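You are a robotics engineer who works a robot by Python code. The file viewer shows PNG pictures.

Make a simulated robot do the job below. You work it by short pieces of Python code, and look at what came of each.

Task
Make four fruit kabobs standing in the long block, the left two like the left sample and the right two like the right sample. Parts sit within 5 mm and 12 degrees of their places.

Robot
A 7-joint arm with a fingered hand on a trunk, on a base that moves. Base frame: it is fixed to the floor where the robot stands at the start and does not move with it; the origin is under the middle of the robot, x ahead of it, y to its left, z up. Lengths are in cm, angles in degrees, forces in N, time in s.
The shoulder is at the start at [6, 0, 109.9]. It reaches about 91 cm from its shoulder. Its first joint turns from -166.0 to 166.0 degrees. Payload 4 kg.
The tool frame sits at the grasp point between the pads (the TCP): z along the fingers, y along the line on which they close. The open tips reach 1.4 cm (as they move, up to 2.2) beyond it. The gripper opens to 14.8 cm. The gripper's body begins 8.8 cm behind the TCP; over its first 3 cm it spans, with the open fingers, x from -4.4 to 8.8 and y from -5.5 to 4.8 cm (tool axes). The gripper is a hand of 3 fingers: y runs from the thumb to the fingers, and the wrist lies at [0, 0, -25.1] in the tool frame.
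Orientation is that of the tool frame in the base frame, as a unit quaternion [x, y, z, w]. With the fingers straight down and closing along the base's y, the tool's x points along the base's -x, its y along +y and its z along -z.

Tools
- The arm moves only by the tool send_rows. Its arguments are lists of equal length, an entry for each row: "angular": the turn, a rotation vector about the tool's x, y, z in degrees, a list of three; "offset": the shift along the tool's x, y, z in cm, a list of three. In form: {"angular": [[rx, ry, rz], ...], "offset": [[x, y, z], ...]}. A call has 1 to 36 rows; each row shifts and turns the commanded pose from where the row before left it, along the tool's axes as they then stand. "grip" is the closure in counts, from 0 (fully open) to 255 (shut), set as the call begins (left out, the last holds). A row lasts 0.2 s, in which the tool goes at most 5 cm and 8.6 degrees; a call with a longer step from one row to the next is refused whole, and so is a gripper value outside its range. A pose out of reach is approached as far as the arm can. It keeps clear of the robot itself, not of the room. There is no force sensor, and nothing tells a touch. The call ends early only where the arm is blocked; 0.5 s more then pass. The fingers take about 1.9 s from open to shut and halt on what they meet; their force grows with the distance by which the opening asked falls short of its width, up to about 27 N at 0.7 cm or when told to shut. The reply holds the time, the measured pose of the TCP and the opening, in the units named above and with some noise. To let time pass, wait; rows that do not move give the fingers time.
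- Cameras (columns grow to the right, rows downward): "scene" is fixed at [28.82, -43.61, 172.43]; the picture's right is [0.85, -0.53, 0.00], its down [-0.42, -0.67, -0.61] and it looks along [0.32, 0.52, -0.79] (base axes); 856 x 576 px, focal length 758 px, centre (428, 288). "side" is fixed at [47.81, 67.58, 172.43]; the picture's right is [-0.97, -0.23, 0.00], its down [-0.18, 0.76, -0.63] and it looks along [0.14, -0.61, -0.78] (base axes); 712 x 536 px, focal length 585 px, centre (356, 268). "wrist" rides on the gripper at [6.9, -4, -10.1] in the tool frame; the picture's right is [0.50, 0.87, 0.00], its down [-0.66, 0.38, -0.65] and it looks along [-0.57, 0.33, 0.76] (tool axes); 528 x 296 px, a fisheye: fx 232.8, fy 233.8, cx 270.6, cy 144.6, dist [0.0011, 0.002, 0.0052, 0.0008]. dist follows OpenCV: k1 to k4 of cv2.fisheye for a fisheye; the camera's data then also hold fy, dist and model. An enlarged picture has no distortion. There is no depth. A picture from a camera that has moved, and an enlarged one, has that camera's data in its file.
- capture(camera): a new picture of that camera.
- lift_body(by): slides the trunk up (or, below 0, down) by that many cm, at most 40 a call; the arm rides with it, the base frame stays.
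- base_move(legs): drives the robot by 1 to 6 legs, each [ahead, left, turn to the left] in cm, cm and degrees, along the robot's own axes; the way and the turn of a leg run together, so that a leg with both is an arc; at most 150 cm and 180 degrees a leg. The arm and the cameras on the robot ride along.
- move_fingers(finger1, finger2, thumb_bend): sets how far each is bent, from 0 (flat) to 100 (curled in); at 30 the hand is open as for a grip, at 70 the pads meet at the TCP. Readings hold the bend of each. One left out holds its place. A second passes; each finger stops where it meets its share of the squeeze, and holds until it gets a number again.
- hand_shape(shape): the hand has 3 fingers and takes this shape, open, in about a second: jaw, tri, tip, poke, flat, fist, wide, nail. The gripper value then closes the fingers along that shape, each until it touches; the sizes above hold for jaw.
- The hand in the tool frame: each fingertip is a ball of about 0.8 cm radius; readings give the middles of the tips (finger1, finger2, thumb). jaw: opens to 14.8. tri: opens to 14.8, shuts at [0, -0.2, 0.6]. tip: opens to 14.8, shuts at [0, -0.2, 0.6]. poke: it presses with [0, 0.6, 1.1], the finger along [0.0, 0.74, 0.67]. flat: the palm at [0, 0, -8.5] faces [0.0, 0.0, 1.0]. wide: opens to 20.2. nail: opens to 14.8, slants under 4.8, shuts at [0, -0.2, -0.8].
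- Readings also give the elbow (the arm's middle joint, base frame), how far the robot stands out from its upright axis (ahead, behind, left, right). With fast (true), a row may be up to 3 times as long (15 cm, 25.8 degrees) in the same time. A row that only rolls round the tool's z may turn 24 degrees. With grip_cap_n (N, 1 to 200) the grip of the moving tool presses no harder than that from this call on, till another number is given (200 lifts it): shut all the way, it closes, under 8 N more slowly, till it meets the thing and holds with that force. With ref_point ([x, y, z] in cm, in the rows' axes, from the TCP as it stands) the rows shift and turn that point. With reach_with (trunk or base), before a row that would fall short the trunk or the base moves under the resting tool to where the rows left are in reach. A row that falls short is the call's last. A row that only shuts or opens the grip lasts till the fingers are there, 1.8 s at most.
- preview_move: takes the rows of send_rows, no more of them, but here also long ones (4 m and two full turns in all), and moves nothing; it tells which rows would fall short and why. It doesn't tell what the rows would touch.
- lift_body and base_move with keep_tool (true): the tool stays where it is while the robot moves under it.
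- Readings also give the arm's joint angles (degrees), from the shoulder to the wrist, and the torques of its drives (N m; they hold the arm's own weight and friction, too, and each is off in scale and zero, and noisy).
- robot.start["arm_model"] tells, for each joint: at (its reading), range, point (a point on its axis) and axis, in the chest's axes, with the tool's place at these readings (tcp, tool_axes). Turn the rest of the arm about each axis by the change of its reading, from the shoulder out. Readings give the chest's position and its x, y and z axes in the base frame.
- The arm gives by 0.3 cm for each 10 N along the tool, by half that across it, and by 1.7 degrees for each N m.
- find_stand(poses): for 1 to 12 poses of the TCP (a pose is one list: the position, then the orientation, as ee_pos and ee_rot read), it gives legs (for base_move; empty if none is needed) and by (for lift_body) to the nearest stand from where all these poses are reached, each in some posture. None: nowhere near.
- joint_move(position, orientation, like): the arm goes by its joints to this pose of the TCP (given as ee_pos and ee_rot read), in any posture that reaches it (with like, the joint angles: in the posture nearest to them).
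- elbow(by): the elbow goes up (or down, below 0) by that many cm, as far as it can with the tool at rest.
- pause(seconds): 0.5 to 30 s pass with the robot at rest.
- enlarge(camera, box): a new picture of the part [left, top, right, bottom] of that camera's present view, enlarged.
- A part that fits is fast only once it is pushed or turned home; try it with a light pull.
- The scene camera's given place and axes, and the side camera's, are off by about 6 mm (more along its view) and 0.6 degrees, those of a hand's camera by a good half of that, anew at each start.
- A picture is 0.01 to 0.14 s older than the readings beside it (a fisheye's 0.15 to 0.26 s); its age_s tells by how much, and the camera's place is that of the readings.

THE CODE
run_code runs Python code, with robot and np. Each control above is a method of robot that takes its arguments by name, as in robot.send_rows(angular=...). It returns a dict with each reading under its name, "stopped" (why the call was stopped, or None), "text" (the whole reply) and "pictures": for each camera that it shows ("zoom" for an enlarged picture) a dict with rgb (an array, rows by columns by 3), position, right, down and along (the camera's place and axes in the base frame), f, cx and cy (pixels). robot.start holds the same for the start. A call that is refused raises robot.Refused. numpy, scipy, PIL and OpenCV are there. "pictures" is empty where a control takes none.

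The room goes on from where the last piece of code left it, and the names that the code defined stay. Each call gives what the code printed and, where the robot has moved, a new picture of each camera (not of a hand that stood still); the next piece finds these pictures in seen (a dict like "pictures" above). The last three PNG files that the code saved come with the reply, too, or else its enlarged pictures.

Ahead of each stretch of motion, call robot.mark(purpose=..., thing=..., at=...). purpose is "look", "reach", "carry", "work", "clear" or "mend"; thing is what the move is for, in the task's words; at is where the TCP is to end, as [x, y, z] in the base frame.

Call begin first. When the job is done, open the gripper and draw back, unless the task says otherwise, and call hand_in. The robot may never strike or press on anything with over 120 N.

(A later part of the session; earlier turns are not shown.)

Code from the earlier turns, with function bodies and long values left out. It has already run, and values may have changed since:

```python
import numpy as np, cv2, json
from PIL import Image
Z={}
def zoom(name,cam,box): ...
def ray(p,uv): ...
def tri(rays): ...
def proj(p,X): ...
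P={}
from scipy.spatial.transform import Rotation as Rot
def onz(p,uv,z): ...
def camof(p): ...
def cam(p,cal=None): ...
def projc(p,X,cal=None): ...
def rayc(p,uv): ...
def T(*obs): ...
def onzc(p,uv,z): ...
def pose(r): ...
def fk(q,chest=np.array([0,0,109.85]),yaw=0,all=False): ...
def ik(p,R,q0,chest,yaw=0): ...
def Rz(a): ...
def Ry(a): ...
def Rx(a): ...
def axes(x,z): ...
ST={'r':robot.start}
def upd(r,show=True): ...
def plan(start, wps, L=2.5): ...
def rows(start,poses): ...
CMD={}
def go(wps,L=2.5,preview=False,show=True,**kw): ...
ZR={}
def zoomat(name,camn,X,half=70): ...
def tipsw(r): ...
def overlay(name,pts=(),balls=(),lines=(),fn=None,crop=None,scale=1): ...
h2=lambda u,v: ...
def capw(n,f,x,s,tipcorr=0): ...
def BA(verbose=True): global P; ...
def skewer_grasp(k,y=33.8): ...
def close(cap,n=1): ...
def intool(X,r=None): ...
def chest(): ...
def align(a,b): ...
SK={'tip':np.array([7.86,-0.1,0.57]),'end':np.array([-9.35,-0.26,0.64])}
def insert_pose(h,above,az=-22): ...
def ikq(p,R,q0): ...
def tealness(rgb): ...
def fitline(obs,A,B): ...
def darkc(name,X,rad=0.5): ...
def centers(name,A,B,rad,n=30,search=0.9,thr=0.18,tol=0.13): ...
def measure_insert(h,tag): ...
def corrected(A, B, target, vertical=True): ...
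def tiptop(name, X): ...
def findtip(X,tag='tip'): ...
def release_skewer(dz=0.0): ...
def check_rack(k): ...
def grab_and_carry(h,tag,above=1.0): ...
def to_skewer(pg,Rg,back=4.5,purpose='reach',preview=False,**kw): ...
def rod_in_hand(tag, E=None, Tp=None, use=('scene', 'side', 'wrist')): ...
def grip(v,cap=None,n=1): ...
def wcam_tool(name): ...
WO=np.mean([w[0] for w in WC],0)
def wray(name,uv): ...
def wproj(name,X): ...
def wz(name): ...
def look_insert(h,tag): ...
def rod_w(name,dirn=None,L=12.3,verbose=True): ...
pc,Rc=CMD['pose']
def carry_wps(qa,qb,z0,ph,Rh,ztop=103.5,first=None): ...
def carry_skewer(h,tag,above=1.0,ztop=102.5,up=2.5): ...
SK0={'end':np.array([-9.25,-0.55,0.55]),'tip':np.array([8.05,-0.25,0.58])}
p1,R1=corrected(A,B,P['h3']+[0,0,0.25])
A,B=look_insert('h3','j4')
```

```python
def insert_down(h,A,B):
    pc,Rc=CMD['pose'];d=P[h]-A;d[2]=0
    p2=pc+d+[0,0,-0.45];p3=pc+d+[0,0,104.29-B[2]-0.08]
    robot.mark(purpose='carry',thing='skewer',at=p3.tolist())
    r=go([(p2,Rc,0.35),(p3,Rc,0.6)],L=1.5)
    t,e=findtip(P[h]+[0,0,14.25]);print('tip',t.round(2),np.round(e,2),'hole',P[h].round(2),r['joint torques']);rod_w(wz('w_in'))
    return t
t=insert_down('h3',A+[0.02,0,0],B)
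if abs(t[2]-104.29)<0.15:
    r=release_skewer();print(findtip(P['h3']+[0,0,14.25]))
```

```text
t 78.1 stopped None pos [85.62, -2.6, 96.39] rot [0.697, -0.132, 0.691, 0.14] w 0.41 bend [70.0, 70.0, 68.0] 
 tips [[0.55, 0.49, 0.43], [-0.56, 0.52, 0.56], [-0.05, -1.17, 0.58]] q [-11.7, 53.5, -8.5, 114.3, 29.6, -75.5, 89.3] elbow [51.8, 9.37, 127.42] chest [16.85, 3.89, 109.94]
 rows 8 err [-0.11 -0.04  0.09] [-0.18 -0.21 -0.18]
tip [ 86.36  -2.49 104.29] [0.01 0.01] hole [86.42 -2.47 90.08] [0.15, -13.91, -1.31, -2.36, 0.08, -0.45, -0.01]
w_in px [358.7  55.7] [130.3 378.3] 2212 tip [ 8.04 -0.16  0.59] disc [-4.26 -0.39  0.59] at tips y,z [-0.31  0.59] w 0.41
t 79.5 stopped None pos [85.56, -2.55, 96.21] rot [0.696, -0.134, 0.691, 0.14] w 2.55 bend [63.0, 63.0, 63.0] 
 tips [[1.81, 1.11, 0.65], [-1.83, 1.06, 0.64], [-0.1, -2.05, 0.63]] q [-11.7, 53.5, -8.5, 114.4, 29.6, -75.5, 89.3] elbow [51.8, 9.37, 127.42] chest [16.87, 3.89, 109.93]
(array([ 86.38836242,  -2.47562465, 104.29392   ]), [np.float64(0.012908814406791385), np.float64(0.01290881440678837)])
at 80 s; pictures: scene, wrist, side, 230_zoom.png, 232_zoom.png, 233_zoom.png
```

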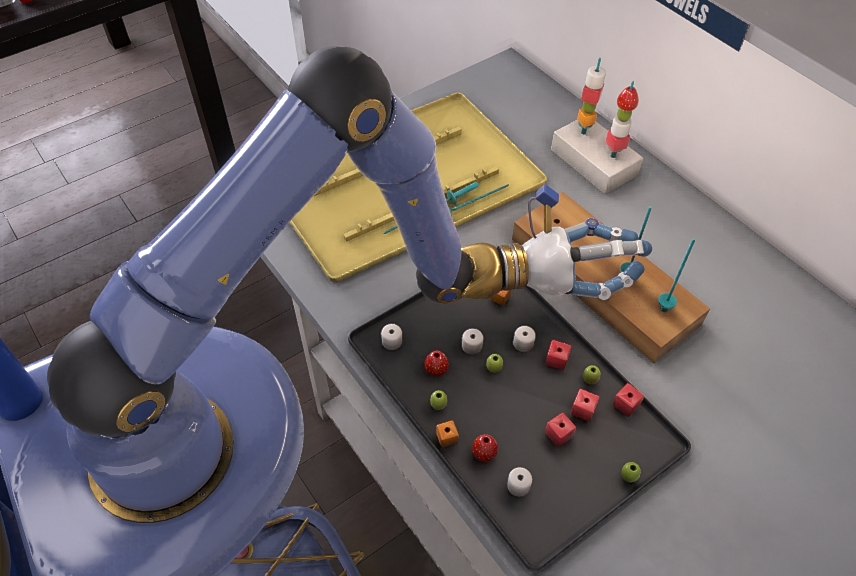

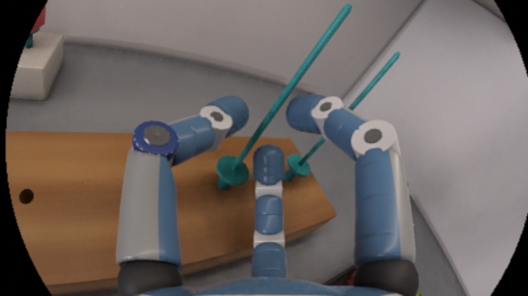

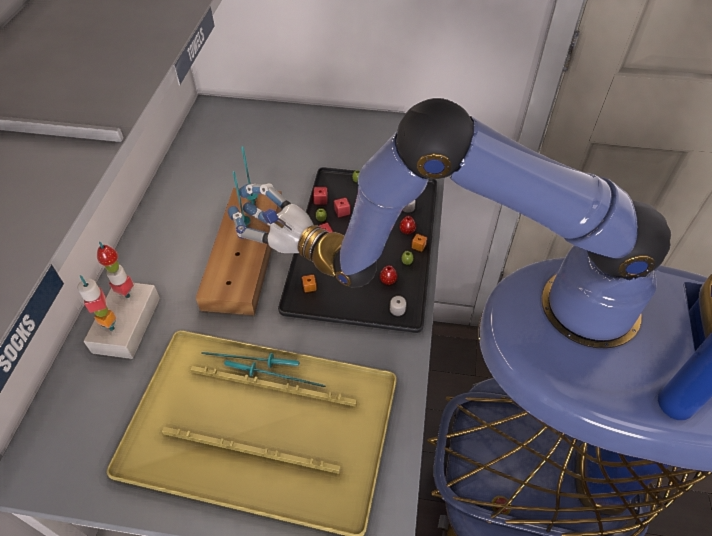

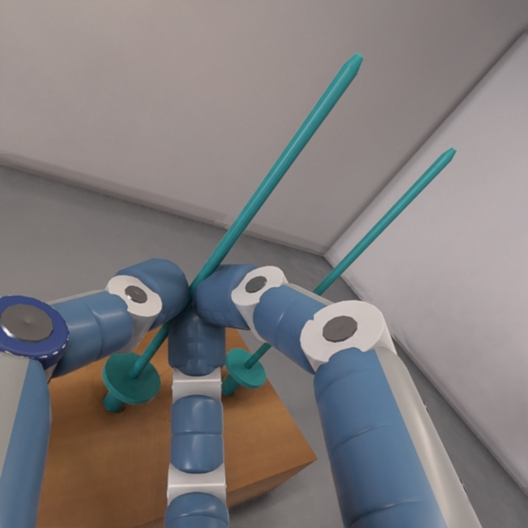

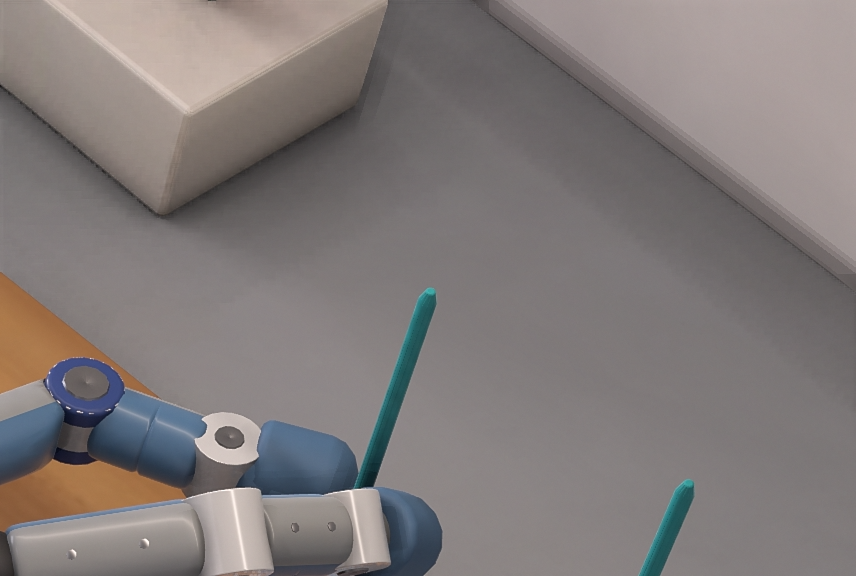

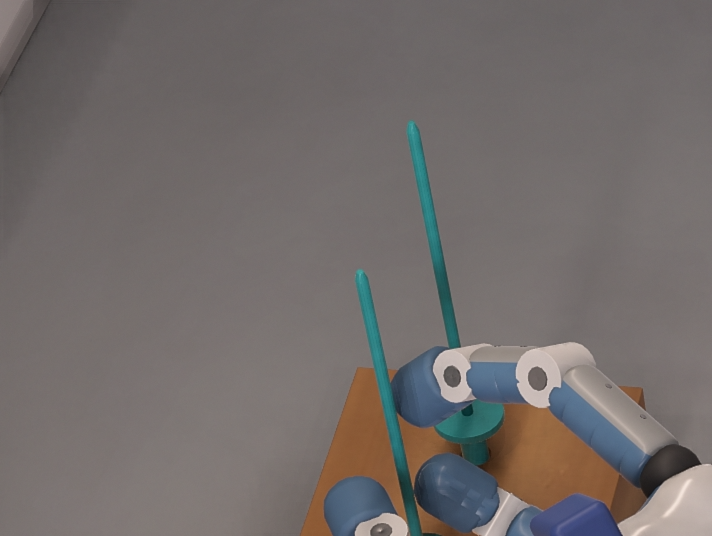

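```python
k2d=np.array([73.2,22.95,87.52]);k2t=np.array([85.48,23.67,86.42]);u2=(k2t-k2d)/np.linalg.norm(k2t-k2d)
c=k2d-u2*2.85;Rg=axes(u2,np.array([0,0,-1.])+u2*u2[2]);pg=c-Rg@np.array([0,-0.4,0.72]);print(c,pg,Rg.round(2))
hov=pg-Rg[:,2]*2.5
def to_skewer(pg,Rg,back=4.5,purpose='reach',preview=False,pre_h=5,q7=35.,**kw):
    pc,Rc=CMD['pose'];pb=pc-Rc[:,2]*back+[0,0,back/3]
    qa,_=ikq(pb,Rc,np.array(ST['r']['joint angles']));pre=pg-Rg[:,2]*pre_h
    qb,e=ikq(pre,Rg,np.array([-30,40,0,90,0,50,q7]));print('qb',qb.round(0),e)
    wps=[(pb,Rc,2.2)] if back else []
    for s in np.linspace(0,1,9)[1:-1]:
        p,R=fk(qa+(qb-qa)*s,chest());lin=pb+(pre-pb)*s
        p[0]=min(p[0],lin[0]+3*np.sin(np.pi*s),pb[0]);p[2]=lin[2]+3.5*np.sin(np.pi*s)
        wps.append((p,R,4.5,7.5))
    wps+=[(pre,Rg,4,7),(pg,Rg,1.5)]
    if preview:
        poses=go(wps,preview=True);return poses
    robot.mark(purpose=purpose,thing='skewer',at=pg.tolist())
    return go(wps,**kw)
poses=to_skewer(hov,Rg,preview=True,pre_h=3,q7=110.);print(np.array([p for p,R in poses]).round(1)[::2])
r=to_skewer(hov,Rg,purpose='mend',pre_h=3,q7=110.,grip=215)
zoomat('s_p','scene',c+[2,0,0],72);zoomat('d_p','side',c+[2,0,0],60);zoom('w_p','wrist',[170,0,410,250]);ZR['w_p']=r
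k3d=np.array([75.6,25.17,87.51]);k3t=np.array([63.28,24.98,86.53]);u3=(k3t-k3d)/np.linalg.norm(k3t-k3d)
for n,f in(('s_p','a.png'),('d_p','b.png'),('w_p','c.png')):
    overlay(n,pts=[k2d,k3d,k2t,k3t],lines=[[k2d-u2*5,k2t],[k3d-u3*5,k3t]],fn=f,scale=2 if n=='w_p' else 1)
```

```text
[70.36619379 22.7838485  87.77384258] [70.45362506 22.38828781 88.490981  ] [[ 0.99  0.06 -0.09]
 [ 0.06 -1.   -0.01]
 [-0.09  0.   -1.  ]]
qb [-20.  40.  -0.  83.   2.  62. 106.] 7.530210280245759e-05
21 rows: every row is in reach
fingertips at the last pose, as now bent (base frame): [[72.5, 21.4, 90.2], [68.9, 21.2, 90.5], [70.5, 24.5, 90.3]]
[[85.3 -2.4 96.5]
 [82.7 -1.  97.5]
 [81.4  2.8 98.5]
 [81.   7.9 99.2]
 [80.3 13.3 99.5]
 [79.1 18.  99.3]
 [77.2 21.4 98.3]
 [74.7 22.9 96.7]
 [72.  22.8 94.7]
 [70.8 22.4 92.2]
 [70.7 22.4 91. ]]
qb [-20.  40.  -0.  83.   2.  62. 106.] 7.530210280245759e-05
t 84.0 stopped None pos [70.67, 22.51, 90.88] rot [0.999, 0.029, -0.045, -0.001] w 2.3 bend [64.0, 64.0, 64.0] 
 tips [[1.74, 1.01, 0.54], [-1.65, 0.92, 0.64], [0.02, -1.93, 0.61]] q [-40.4, 46.1, -31.1, 84.8, 26.6, 61.7, 88.9] elbow [44.14, 19.83, 130.99] chest [16.87, 3.9, 109.93]
 rows 21 err [-0.01  0.11 -0.1 ] [ 0.26  0.06 -0.04]
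at 84 s; pictures: scene, wrist, side, a.png, b.png, c.png
```

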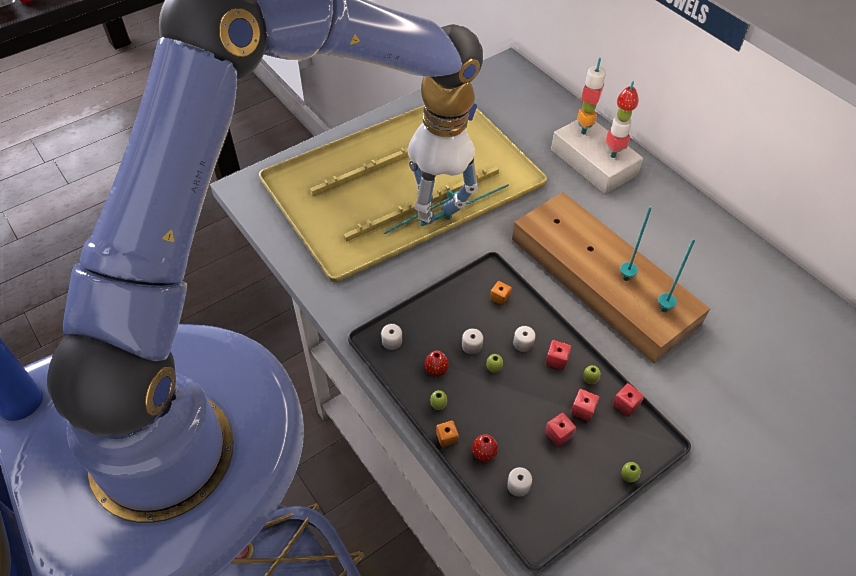

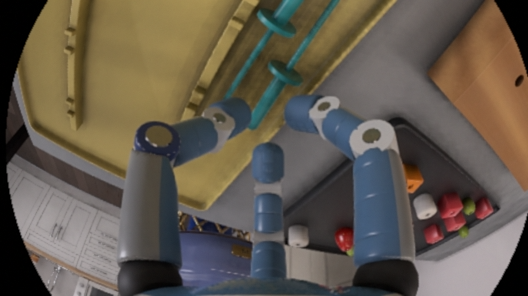

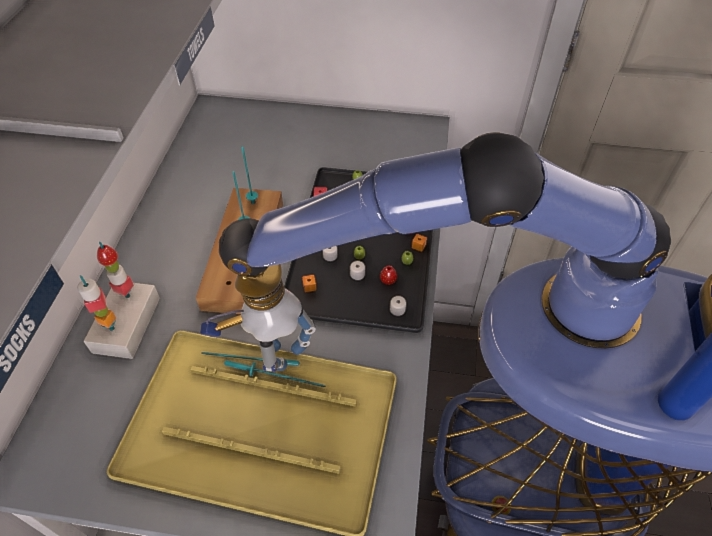

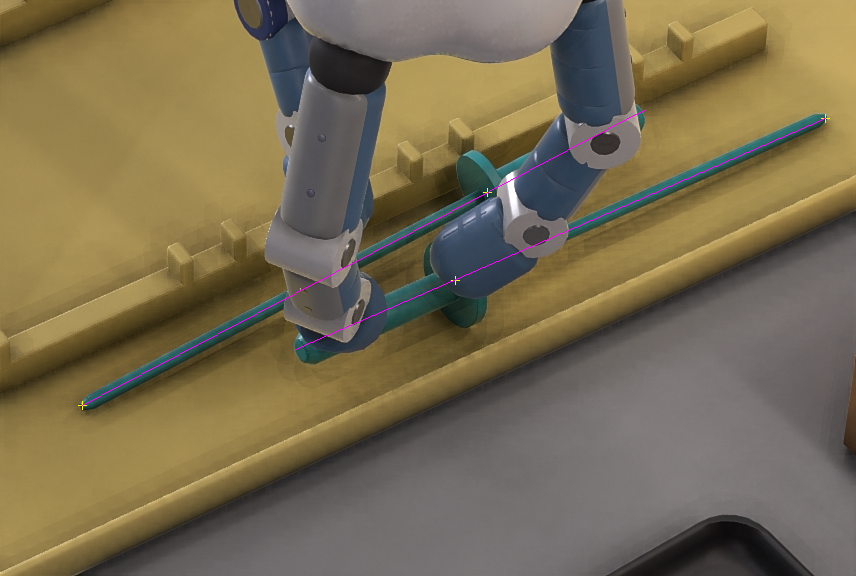

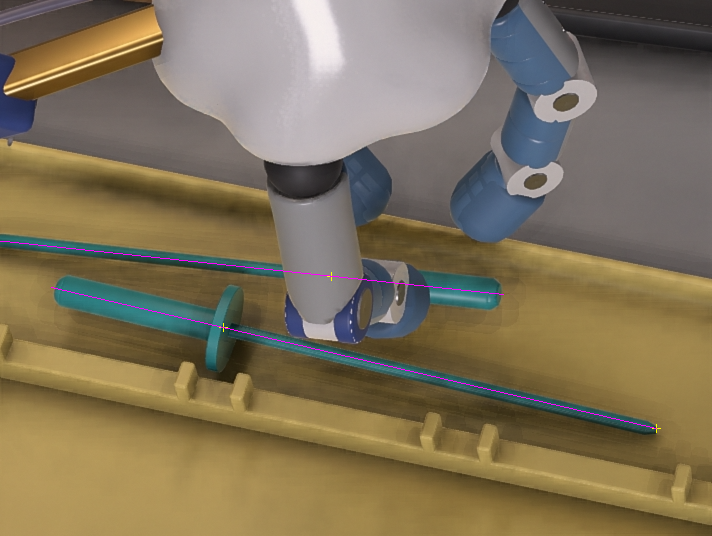

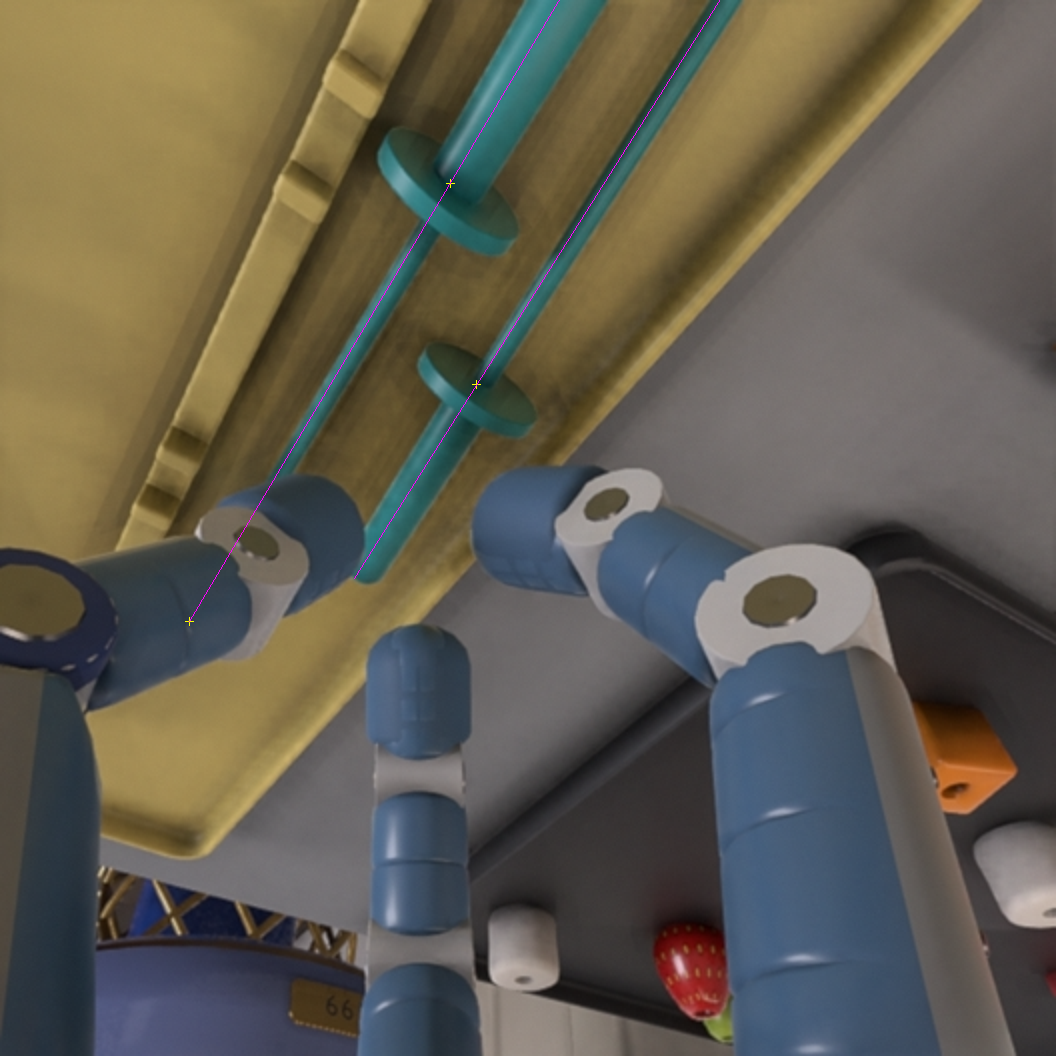

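```python
X,e=T(('s_p',(306,349)),('d_p',(494,293)));print('end',X.round(2),np.round(e,2))
obs=[]
for n in('s_p','d_p'):
    o=centers(n,k2d+u2*2,k2d+u2*11.5,0.195,n=40,thr=0.12,tol=0.07)+centers(n,k2d-u2*4.4,k2d-u2*0.8,0.405,n=20,thr=0.12,tol=0.07);obs+=o;print(len(o))
A,B,sd=fitline(obs,k2d-u2*5,k2t);print(A,B,sd)
u2=(B-A)/np.linalg.norm(B-A);k2d=A+u2*5;k2t=B
# the disc as the wrist camera sees it, at the height the fixed cameras give
def wrist_offset(name,uv,X):
    p,R=pose(ZR[name]);d=R@wray(name,uv);o=p+R@WO;return o+d*(X[2]-o[2])/d[2]-X
off=wrist_offset('w_p',h2(477,390),k2d);print('wrist minus fixed',off.round(2),wrist_offset('w_p',h2(447,191),k3d).round(2))
pm,Rm=pose(ST['r']);pc,Rc=CMD['pose'];print('cmd-read',(pc-pm).round(2))
c=k2d-u2*2.85+off+(pc-pm)*[1,1,0];pg=c-Rg@np.array([0,-0.4,0.70]);print(pg)
robot.mark(purpose='mend',thing='skewer',at=pg.tolist())
r=go([(pg+(hov-pg)*[0,0,0.6]+[0.13,0,0],Rg,1.0),(pg,Rg,0.8)],L=1.2)
zoomat('s_p','scene',c+[2,0,0],72);zoomat('d_p','side',c+[2,0,0],60);zoom('w_p','wrist',[170,0,410,250]);ZR['w_p']=r
for n,f in(('s_p','a.png'),('d_p','b.png'),('w_p','c.png')):
    overlay(n,pts=[k2d,k3d,k2t,k3t],lines=[[k2d-u2*5,k2t],[k3d-u3*5,k3t]],fn=f,scale=2 if n=='w_p' else 1)
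```

```text
end [68.52 22.63 87.87] [0.01 0.01]
40
41
[68.22346826 22.63423556 87.89428202] [85.48774194 23.68125294 86.51379372] 0.004039715469821184
wrist minus fixed [-0.04 -0.02  0.  ] [-0.06 -0.    0.  ]
cmd-read [ 0.01 -0.11  0.1 ]
[70.41863118 22.23581253 88.42044062]
t 85.3 stopped None pos [70.31, 22.4, 88.42] rot [0.999, 0.029, -0.044, 0.0] w 2.33 bend [64.0, 64.0, 64.0] 
 tips [[1.67, 0.93, 0.6], [-1.64, 0.81, 0.64], [0.02, -1.93, 0.61]] q [-39.9, 47.9, -30.1, 86.2, 27.7, 58.5, 88.1] elbow [44.99, 19.82, 129.89] chest [16.85, 3.91, 109.94]
 rows 4 err [-0.11  0.16 -0.  ] [ 0.15 -0.06 -0.04]
at 85 s; pictures: scene, wrist, side, a.png, b.png, c.png
```

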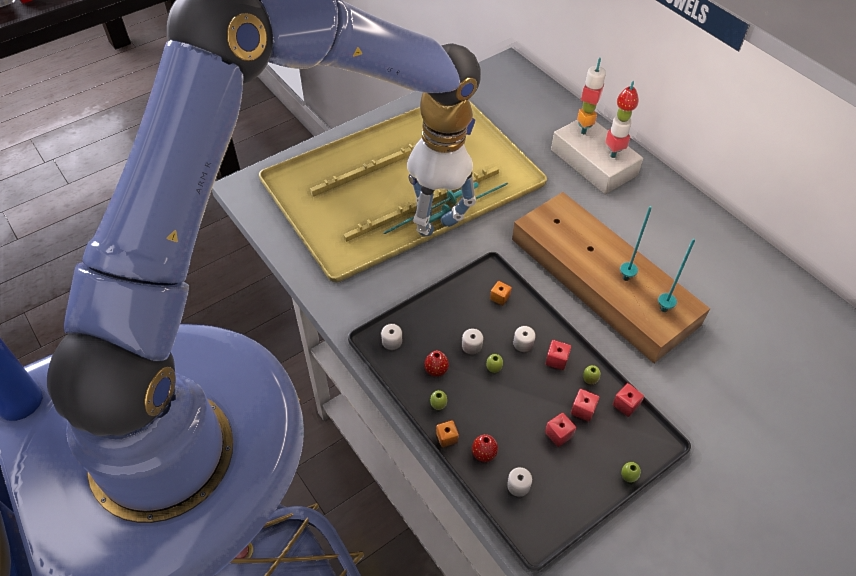

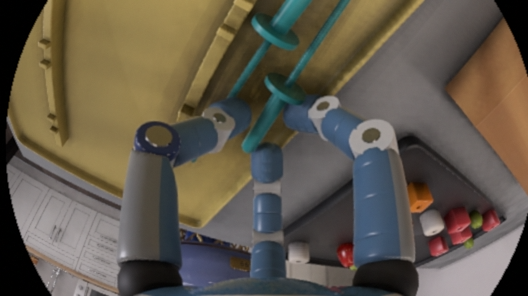

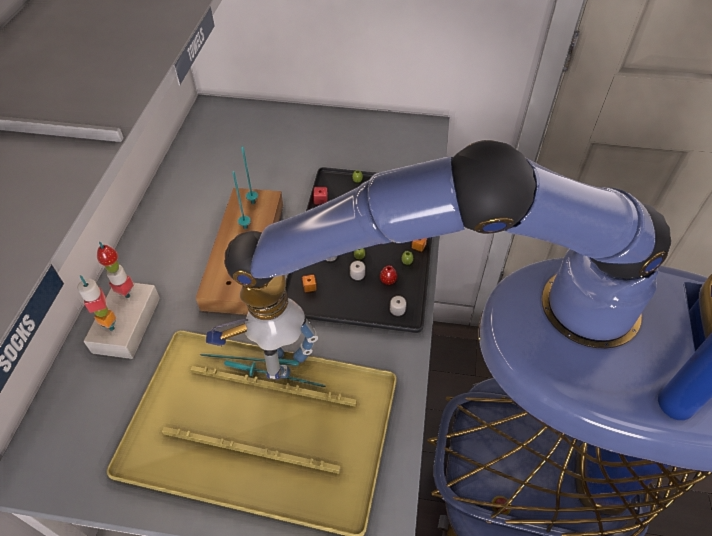

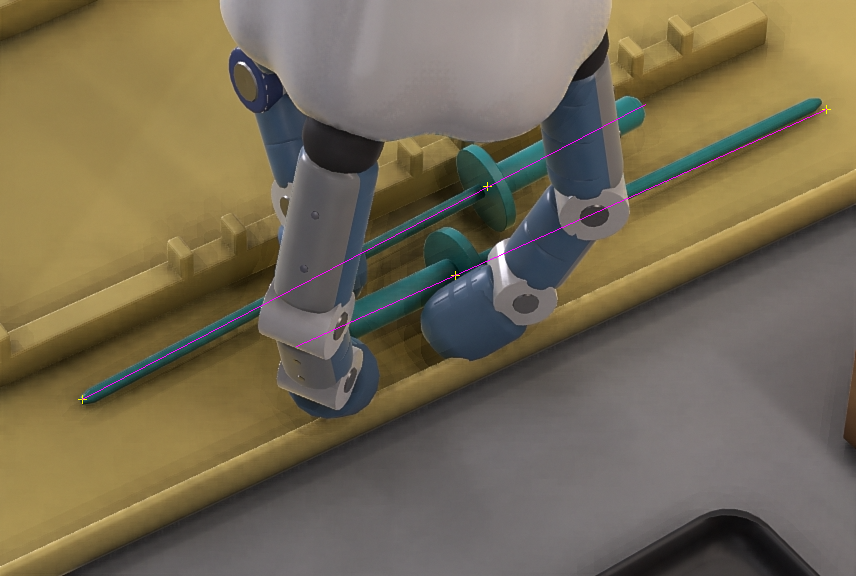

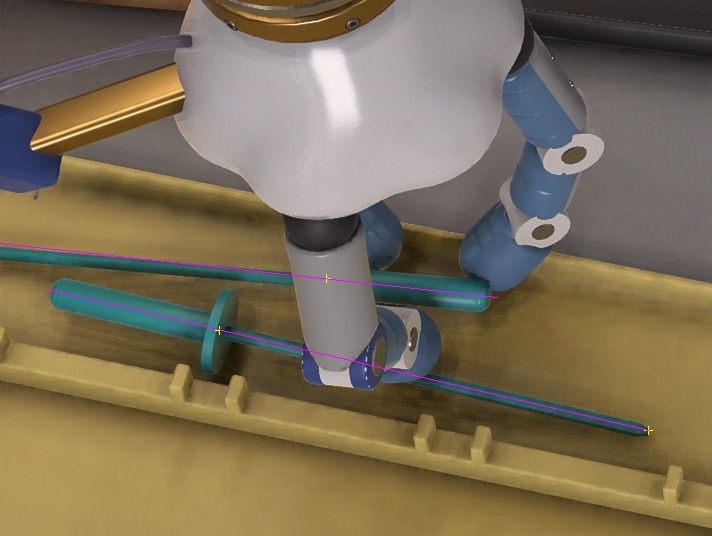

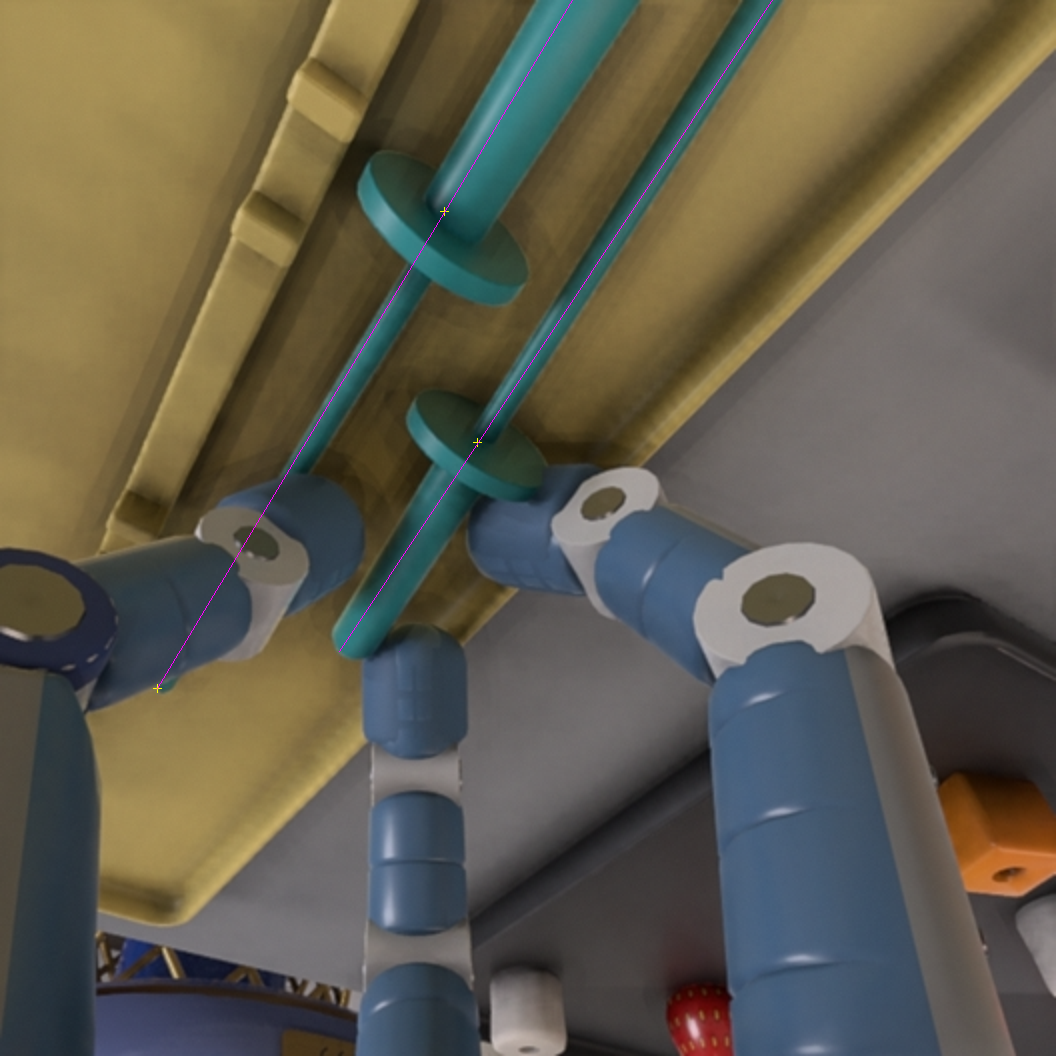

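```python
r=grip(255,5);r=upd(robot.pause(seconds=0.6))
wz('w_q1')
pc,Rc=CMD['pose']
if 0.5<r['gripper_width']<1.8:
    robot.mark(purpose='mend',thing='skewer',at=(pc+[0,0,2]).tolist())
    r=go([(pc+[0,0,2],Rc,0.8)],L=1.5)
wz('w_q2');zoomat('s_p','scene',c+[5,0,1],72);zoomat('d_p','side',c+[5,0,1],60)
Image.fromarray(np.hstack([Z['w_q1']['rgb'],Z['w_q2']['rgb']])).save('a.png');Image.fromarray(Z['s_p']['rgb']).save('b.png');Image.fromarray(Z['d_p']['rgb']).save('c.png')
```

```text
t 86.4 stopped None pos [70.31, 22.36, 88.37] rot [0.999, 0.029, -0.044, -0.001] w 1.23 bend [68.0, 66.0, 66.0] 
 tips [[0.92, 0.62, 0.67], [-1.27, 0.82, 0.59], [-0.04, -1.76, 0.69]] q [-39.9, 47.9, -30.0, 86.3, 27.7, 58.4, 88.0] elbow [44.99, 19.82, 129.89] chest [16.86, 3.9, 109.93]
t 87.0 stopped None pos [70.38, 22.32, 88.32] rot [0.999, 0.029, -0.044, -0.001] w 1.25 bend [70.0, 70.0, 66.0] 
 tips [[0.67, 0.61, 0.5], [-0.88, 0.69, 0.42], [-0.04, -1.54, 0.59]] q [-39.9, 47.9, -30.0, 86.3, 27.7, 58.4, 88.0] elbow [44.99, 19.82, 129.89] chest [16.87, 3.9, 109.93]
t 88.2 stopped None pos [70.44, 22.26, 90.36] rot [0.999, 0.03, -0.044, -0.001] w 1.25 bend [70.0, 70.0, 66.0] 
 tips [[0.67, 0.61, 0.5], [-0.78, 0.63, 0.44], [-0.04, -1.54, 0.59]] q [-40.2, 46.1, -30.7, 85.7, 26.7, 60.6, 88.6] elbow [44.1, 19.63, 130.98] chest [16.86, 3.9, 109.93]
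 rows 4 err [ 0.02  0.02 -0.06] [ 0.27 -0.06  0.07]
at 88 s; pictures: scene, wrist, side, a.png, b.png, c.png
```

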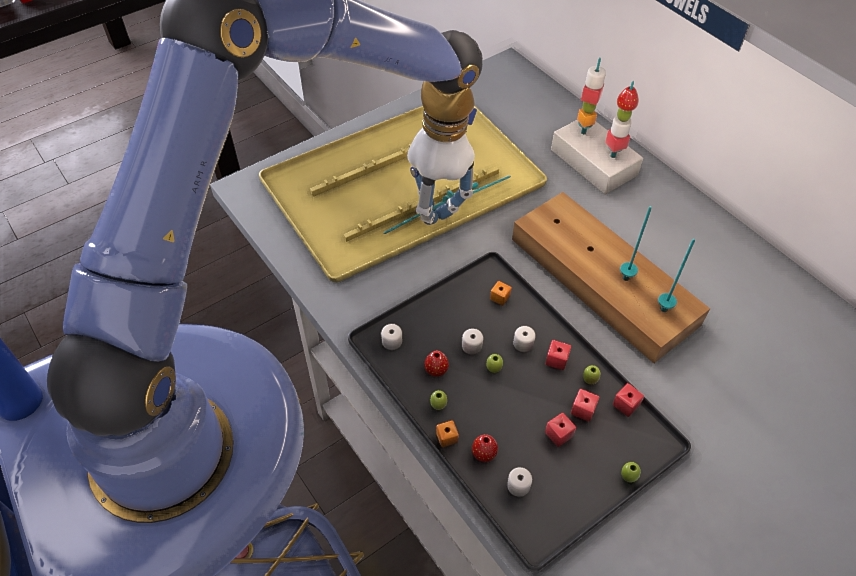

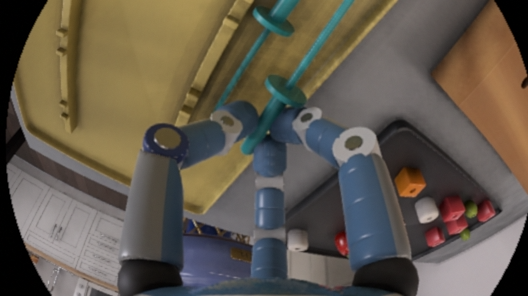

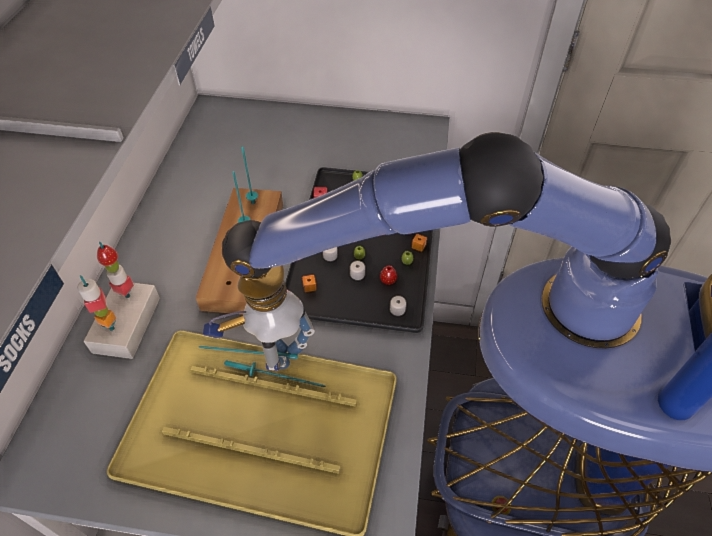

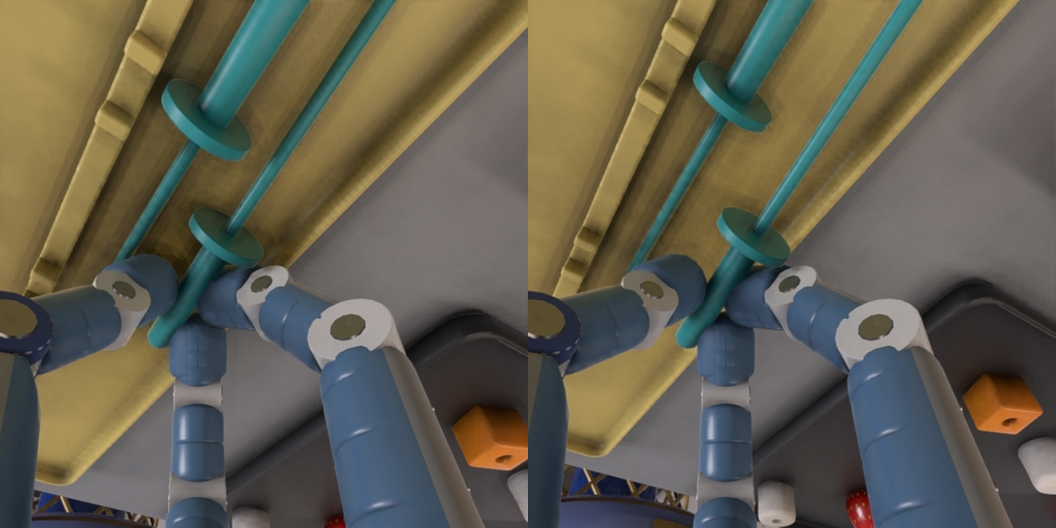

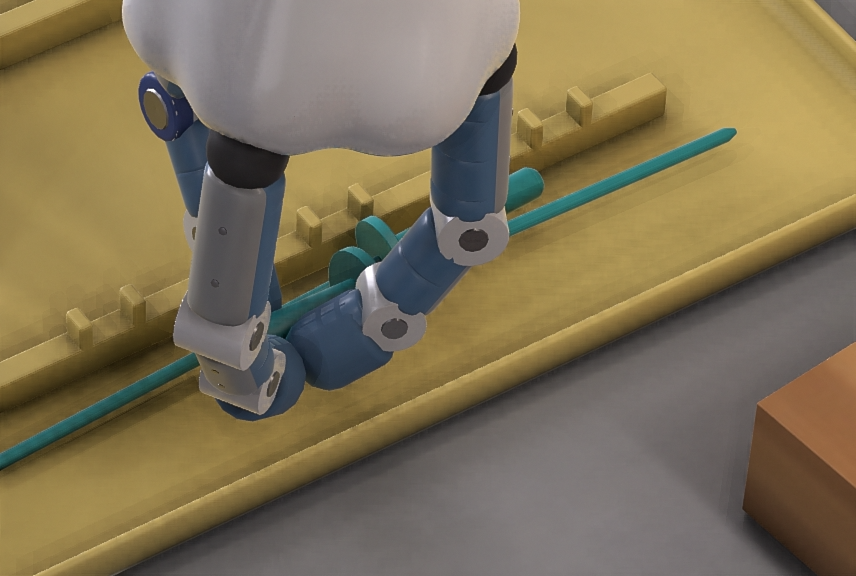

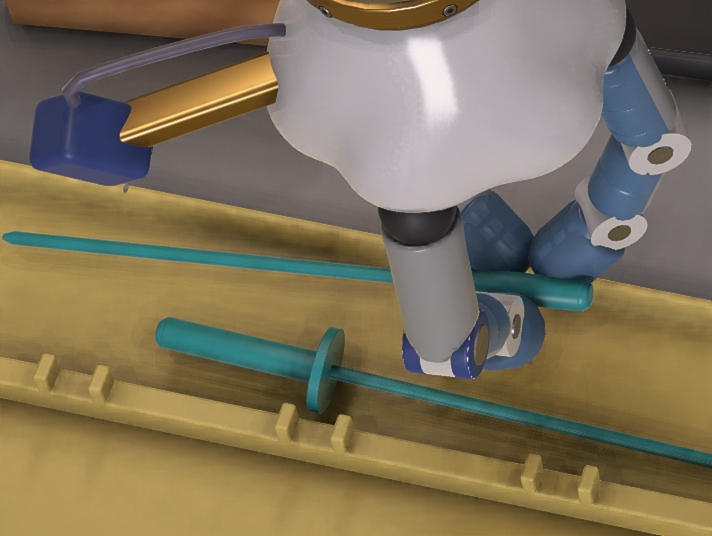

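```python
tp,e=T(('s_p',(735,132)),('d_p',(5,238)));print(tp,e)
A,B,sd=fitline(sum([centers(n,tp-u2*9,tp-u2*1,0.195,n=40,thr=0.12,tol=0.07) for n in('s_p','d_p')],[]),tp-u2*12.3,tp);print('disc',A,'tip',B)
pc,Rc=CMD['pose'];u=(B-A)/np.linalg.norm(B-A)
ut=np.array([1,0,-0.088]);ut/=np.linalg.norm(ut);Q=align(u,ut);D=np.array([67.0,32.4,87.53])
pl=D+Q@(pc-A);Rl=Q@Rc;print(pl,np.degrees(Rot.from_matrix(Q).as_rotvec()))
robot.mark(purpose='mend',thing='skewer',at=pl.tolist())
r=go([(pc+[0,0.3,1.6],Rc,1.2),(pl+[0,-0.5,3.6],Rl,2.2),(pl+[0,0,1],Rl,1.2),(pl,Rl,0.6)],L=2)
zoomat('s_p','scene',D+[3,0,0],80);zoomat('d_p','side',D+[3,0,0],65)
for n,f in(('s_p','a.png'),('d_p','b.png')): overlay(n,pts=[D,D+ut*12.3],lines=[[D-ut*5,D+ut*12.3]],fn=f)
```

```text
[85.56003633 23.63661403 88.31041346] [np.float64(0.01410522646228261), np.float64(0.014105226462280396)]
disc [73.33928118 22.88501152 89.50410383] tip [85.56565102 23.64170004 88.38448771]
[64.04197802 31.93601635 88.43893013] [-0.30916362 -0.20287379 -3.51322292]
t 90.7 stopped None pos [63.95, 31.92, 88.41] rot [0.999, -0.002, -0.044, 0.001] w 1.26 bend [70.0, 70.0, 66.0] 
 tips [[0.67, 0.61, 0.5], [-0.78, 0.63, 0.44], [-0.04, -1.54, 0.59]] q [-52.9, 45.7, -29.4, 90.2, 28.0, 56.1, 103.4] elbow [39.79, 23.87, 130.61] chest [16.87, 3.9, 109.93]
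 rows 12 err [-0.09 -0.02 -0.03] [ 0.19  0.13 -0.07]
at 91 s; pictures: scene, wrist, side, a.png, b.png
```

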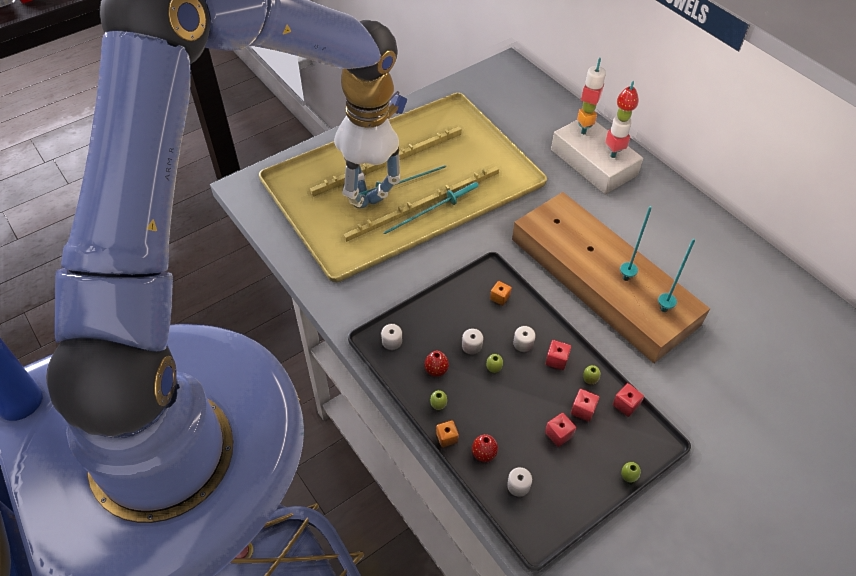

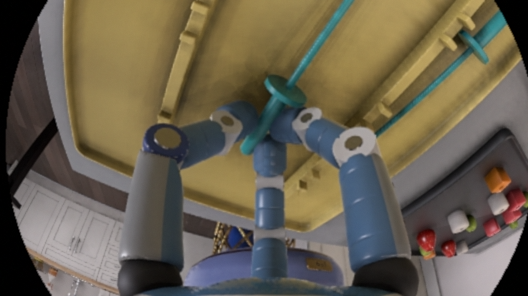

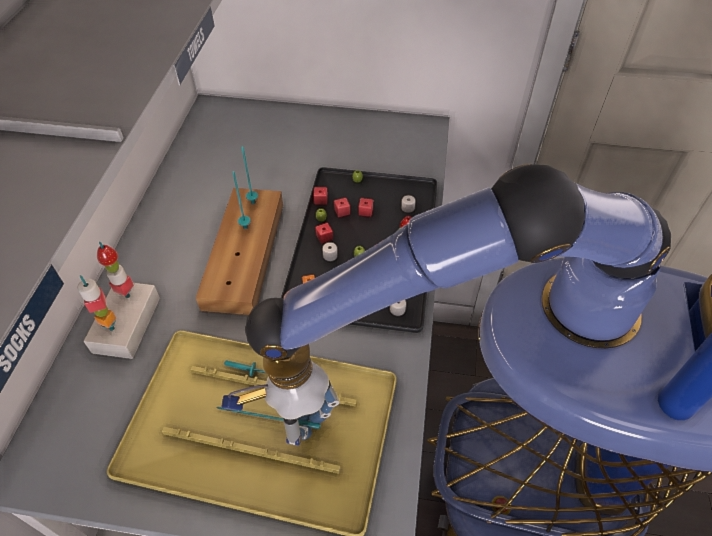

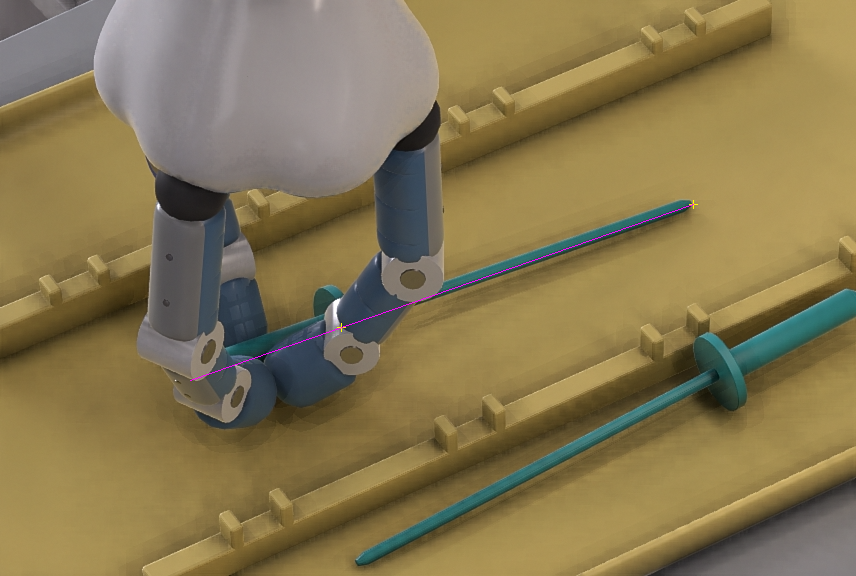

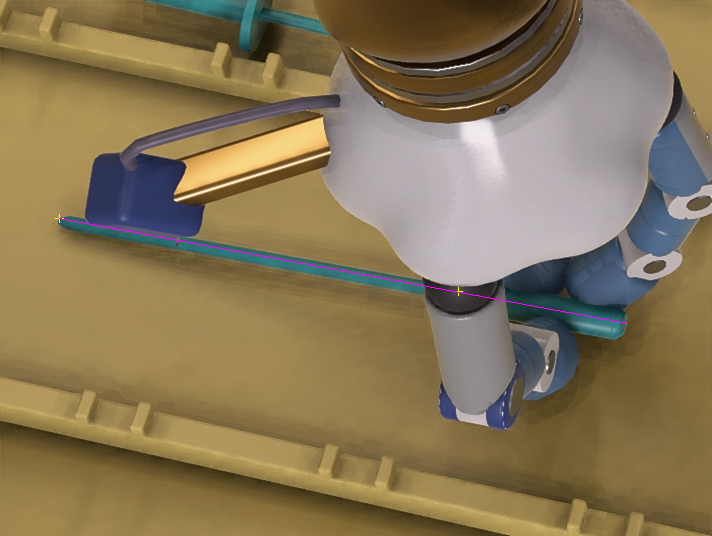

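```python
robot.mark(purpose='mend',thing='skewer',at=(D+ut*4.3+[0,-0.35,3]).tolist())
r=grip(208)
def floor_skewer(D,ut,tag):
    zoomat('s_'+tag,'scene',D+ut*4,80);zoomat('d_'+tag,'side',D+ut*4,65);obs=[]
    for n in('s_'+tag,'d_'+tag):
        o=centers(n,D+ut*1.5,D+ut*11.5,0.195,n=40,thr=0.12,tol=0.07,search=1.5)+centers(n,D-ut*4.4,D-ut*0.8,0.405,n=20,thr=0.12,tol=0.07,search=1.5);obs+=o;print(len(o),end=' ')
    A,B,sd=fitline(obs,D,D+ut*12.3);print('disc',A.round(2),'tip',B.round(2),round(sd,3))
    return A,(B-A)/np.linalg.norm(B-A)
D,ut=floor_skewer(D,ut,'f1')
def floor_pinch(D,ut,s=4.3,z=0.78):
    R=axes(ut,np.array([0,0,-1.])+ut*ut[2]);return D+ut*s-R@np.array([0,-0.33,z]),R
pg,Rg=floor_pinch(D,ut);pc,Rc=CMD['pose']
r=go([(pc+[-0.2,0,2.6],Rc,1.4),(pg+[0,0,3.4],Rg,2.5),(pg+[0,0,1.2],Rg,1.2)],L=1.8,grip=212)
D,ut=floor_skewer(D,ut,'f2')
p,R=pose(r);rod_w(wz('w_f2'),R.T@ut)
for n,f in(('s_f2','a.png'),('d_f2','b.png'),('w_f2','c.png')): overlay(n,pts=[D,D+ut*12.3],lines=[[D-ut*5,D+ut*12.3]],fn=f)
```

```text
t 91.9 stopped None pos [63.96, 31.89, 88.44] rot [0.999, -0.002, -0.043, 0.001] w 2.6 bend [63.0, 64.0, 63.0] 
 tips [[1.67, 1.12, 0.6], [-1.7, 0.95, 0.51], [0.0, -2.24, 0.68]] q [-52.9, 45.7, -29.4, 90.2, 28.0, 56.1, 103.4] elbow [39.79, 23.87, 130.61] chest [16.86, 3.9, 109.93]
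37 42 disc [67.   32.46 87.49] tip [79.26 32.31 86.5 ] 0.005
t 94.1 stopped None pos [71.31, 32.07, 89.04] rot [0.999, -0.007, -0.043, 0.0] w 2.52 bend [63.0, 63.0, 63.0] 
 tips [[1.81, 0.93, 0.56], [-1.81, 1.01, 0.65], [-0.1, -2.16, 0.59]] q [-44.8, 54.4, -28.7, 71.0, 27.9, 65.7, 103.6] elbow [44.99, 23.55, 126.8] chest [16.87, 3.9, 109.93]
 rows 9 err [-0.03 -0.01 -0.08] [-0.03  0.28 -0.12]
30 47 disc [67.   32.46 87.48] tip [79.26 32.31 86.51] 0.004
w_f2 px [333.4  47.9] [133.  355.9] 1864 tip [ 7.94 -0.38  1.85] disc [-4.36 -0.41  1.94] at tips y,z [-0.4   1.91] w 2.52
at 94 s; pictures: scene, wrist, side, a.png, b.png, c.png
```

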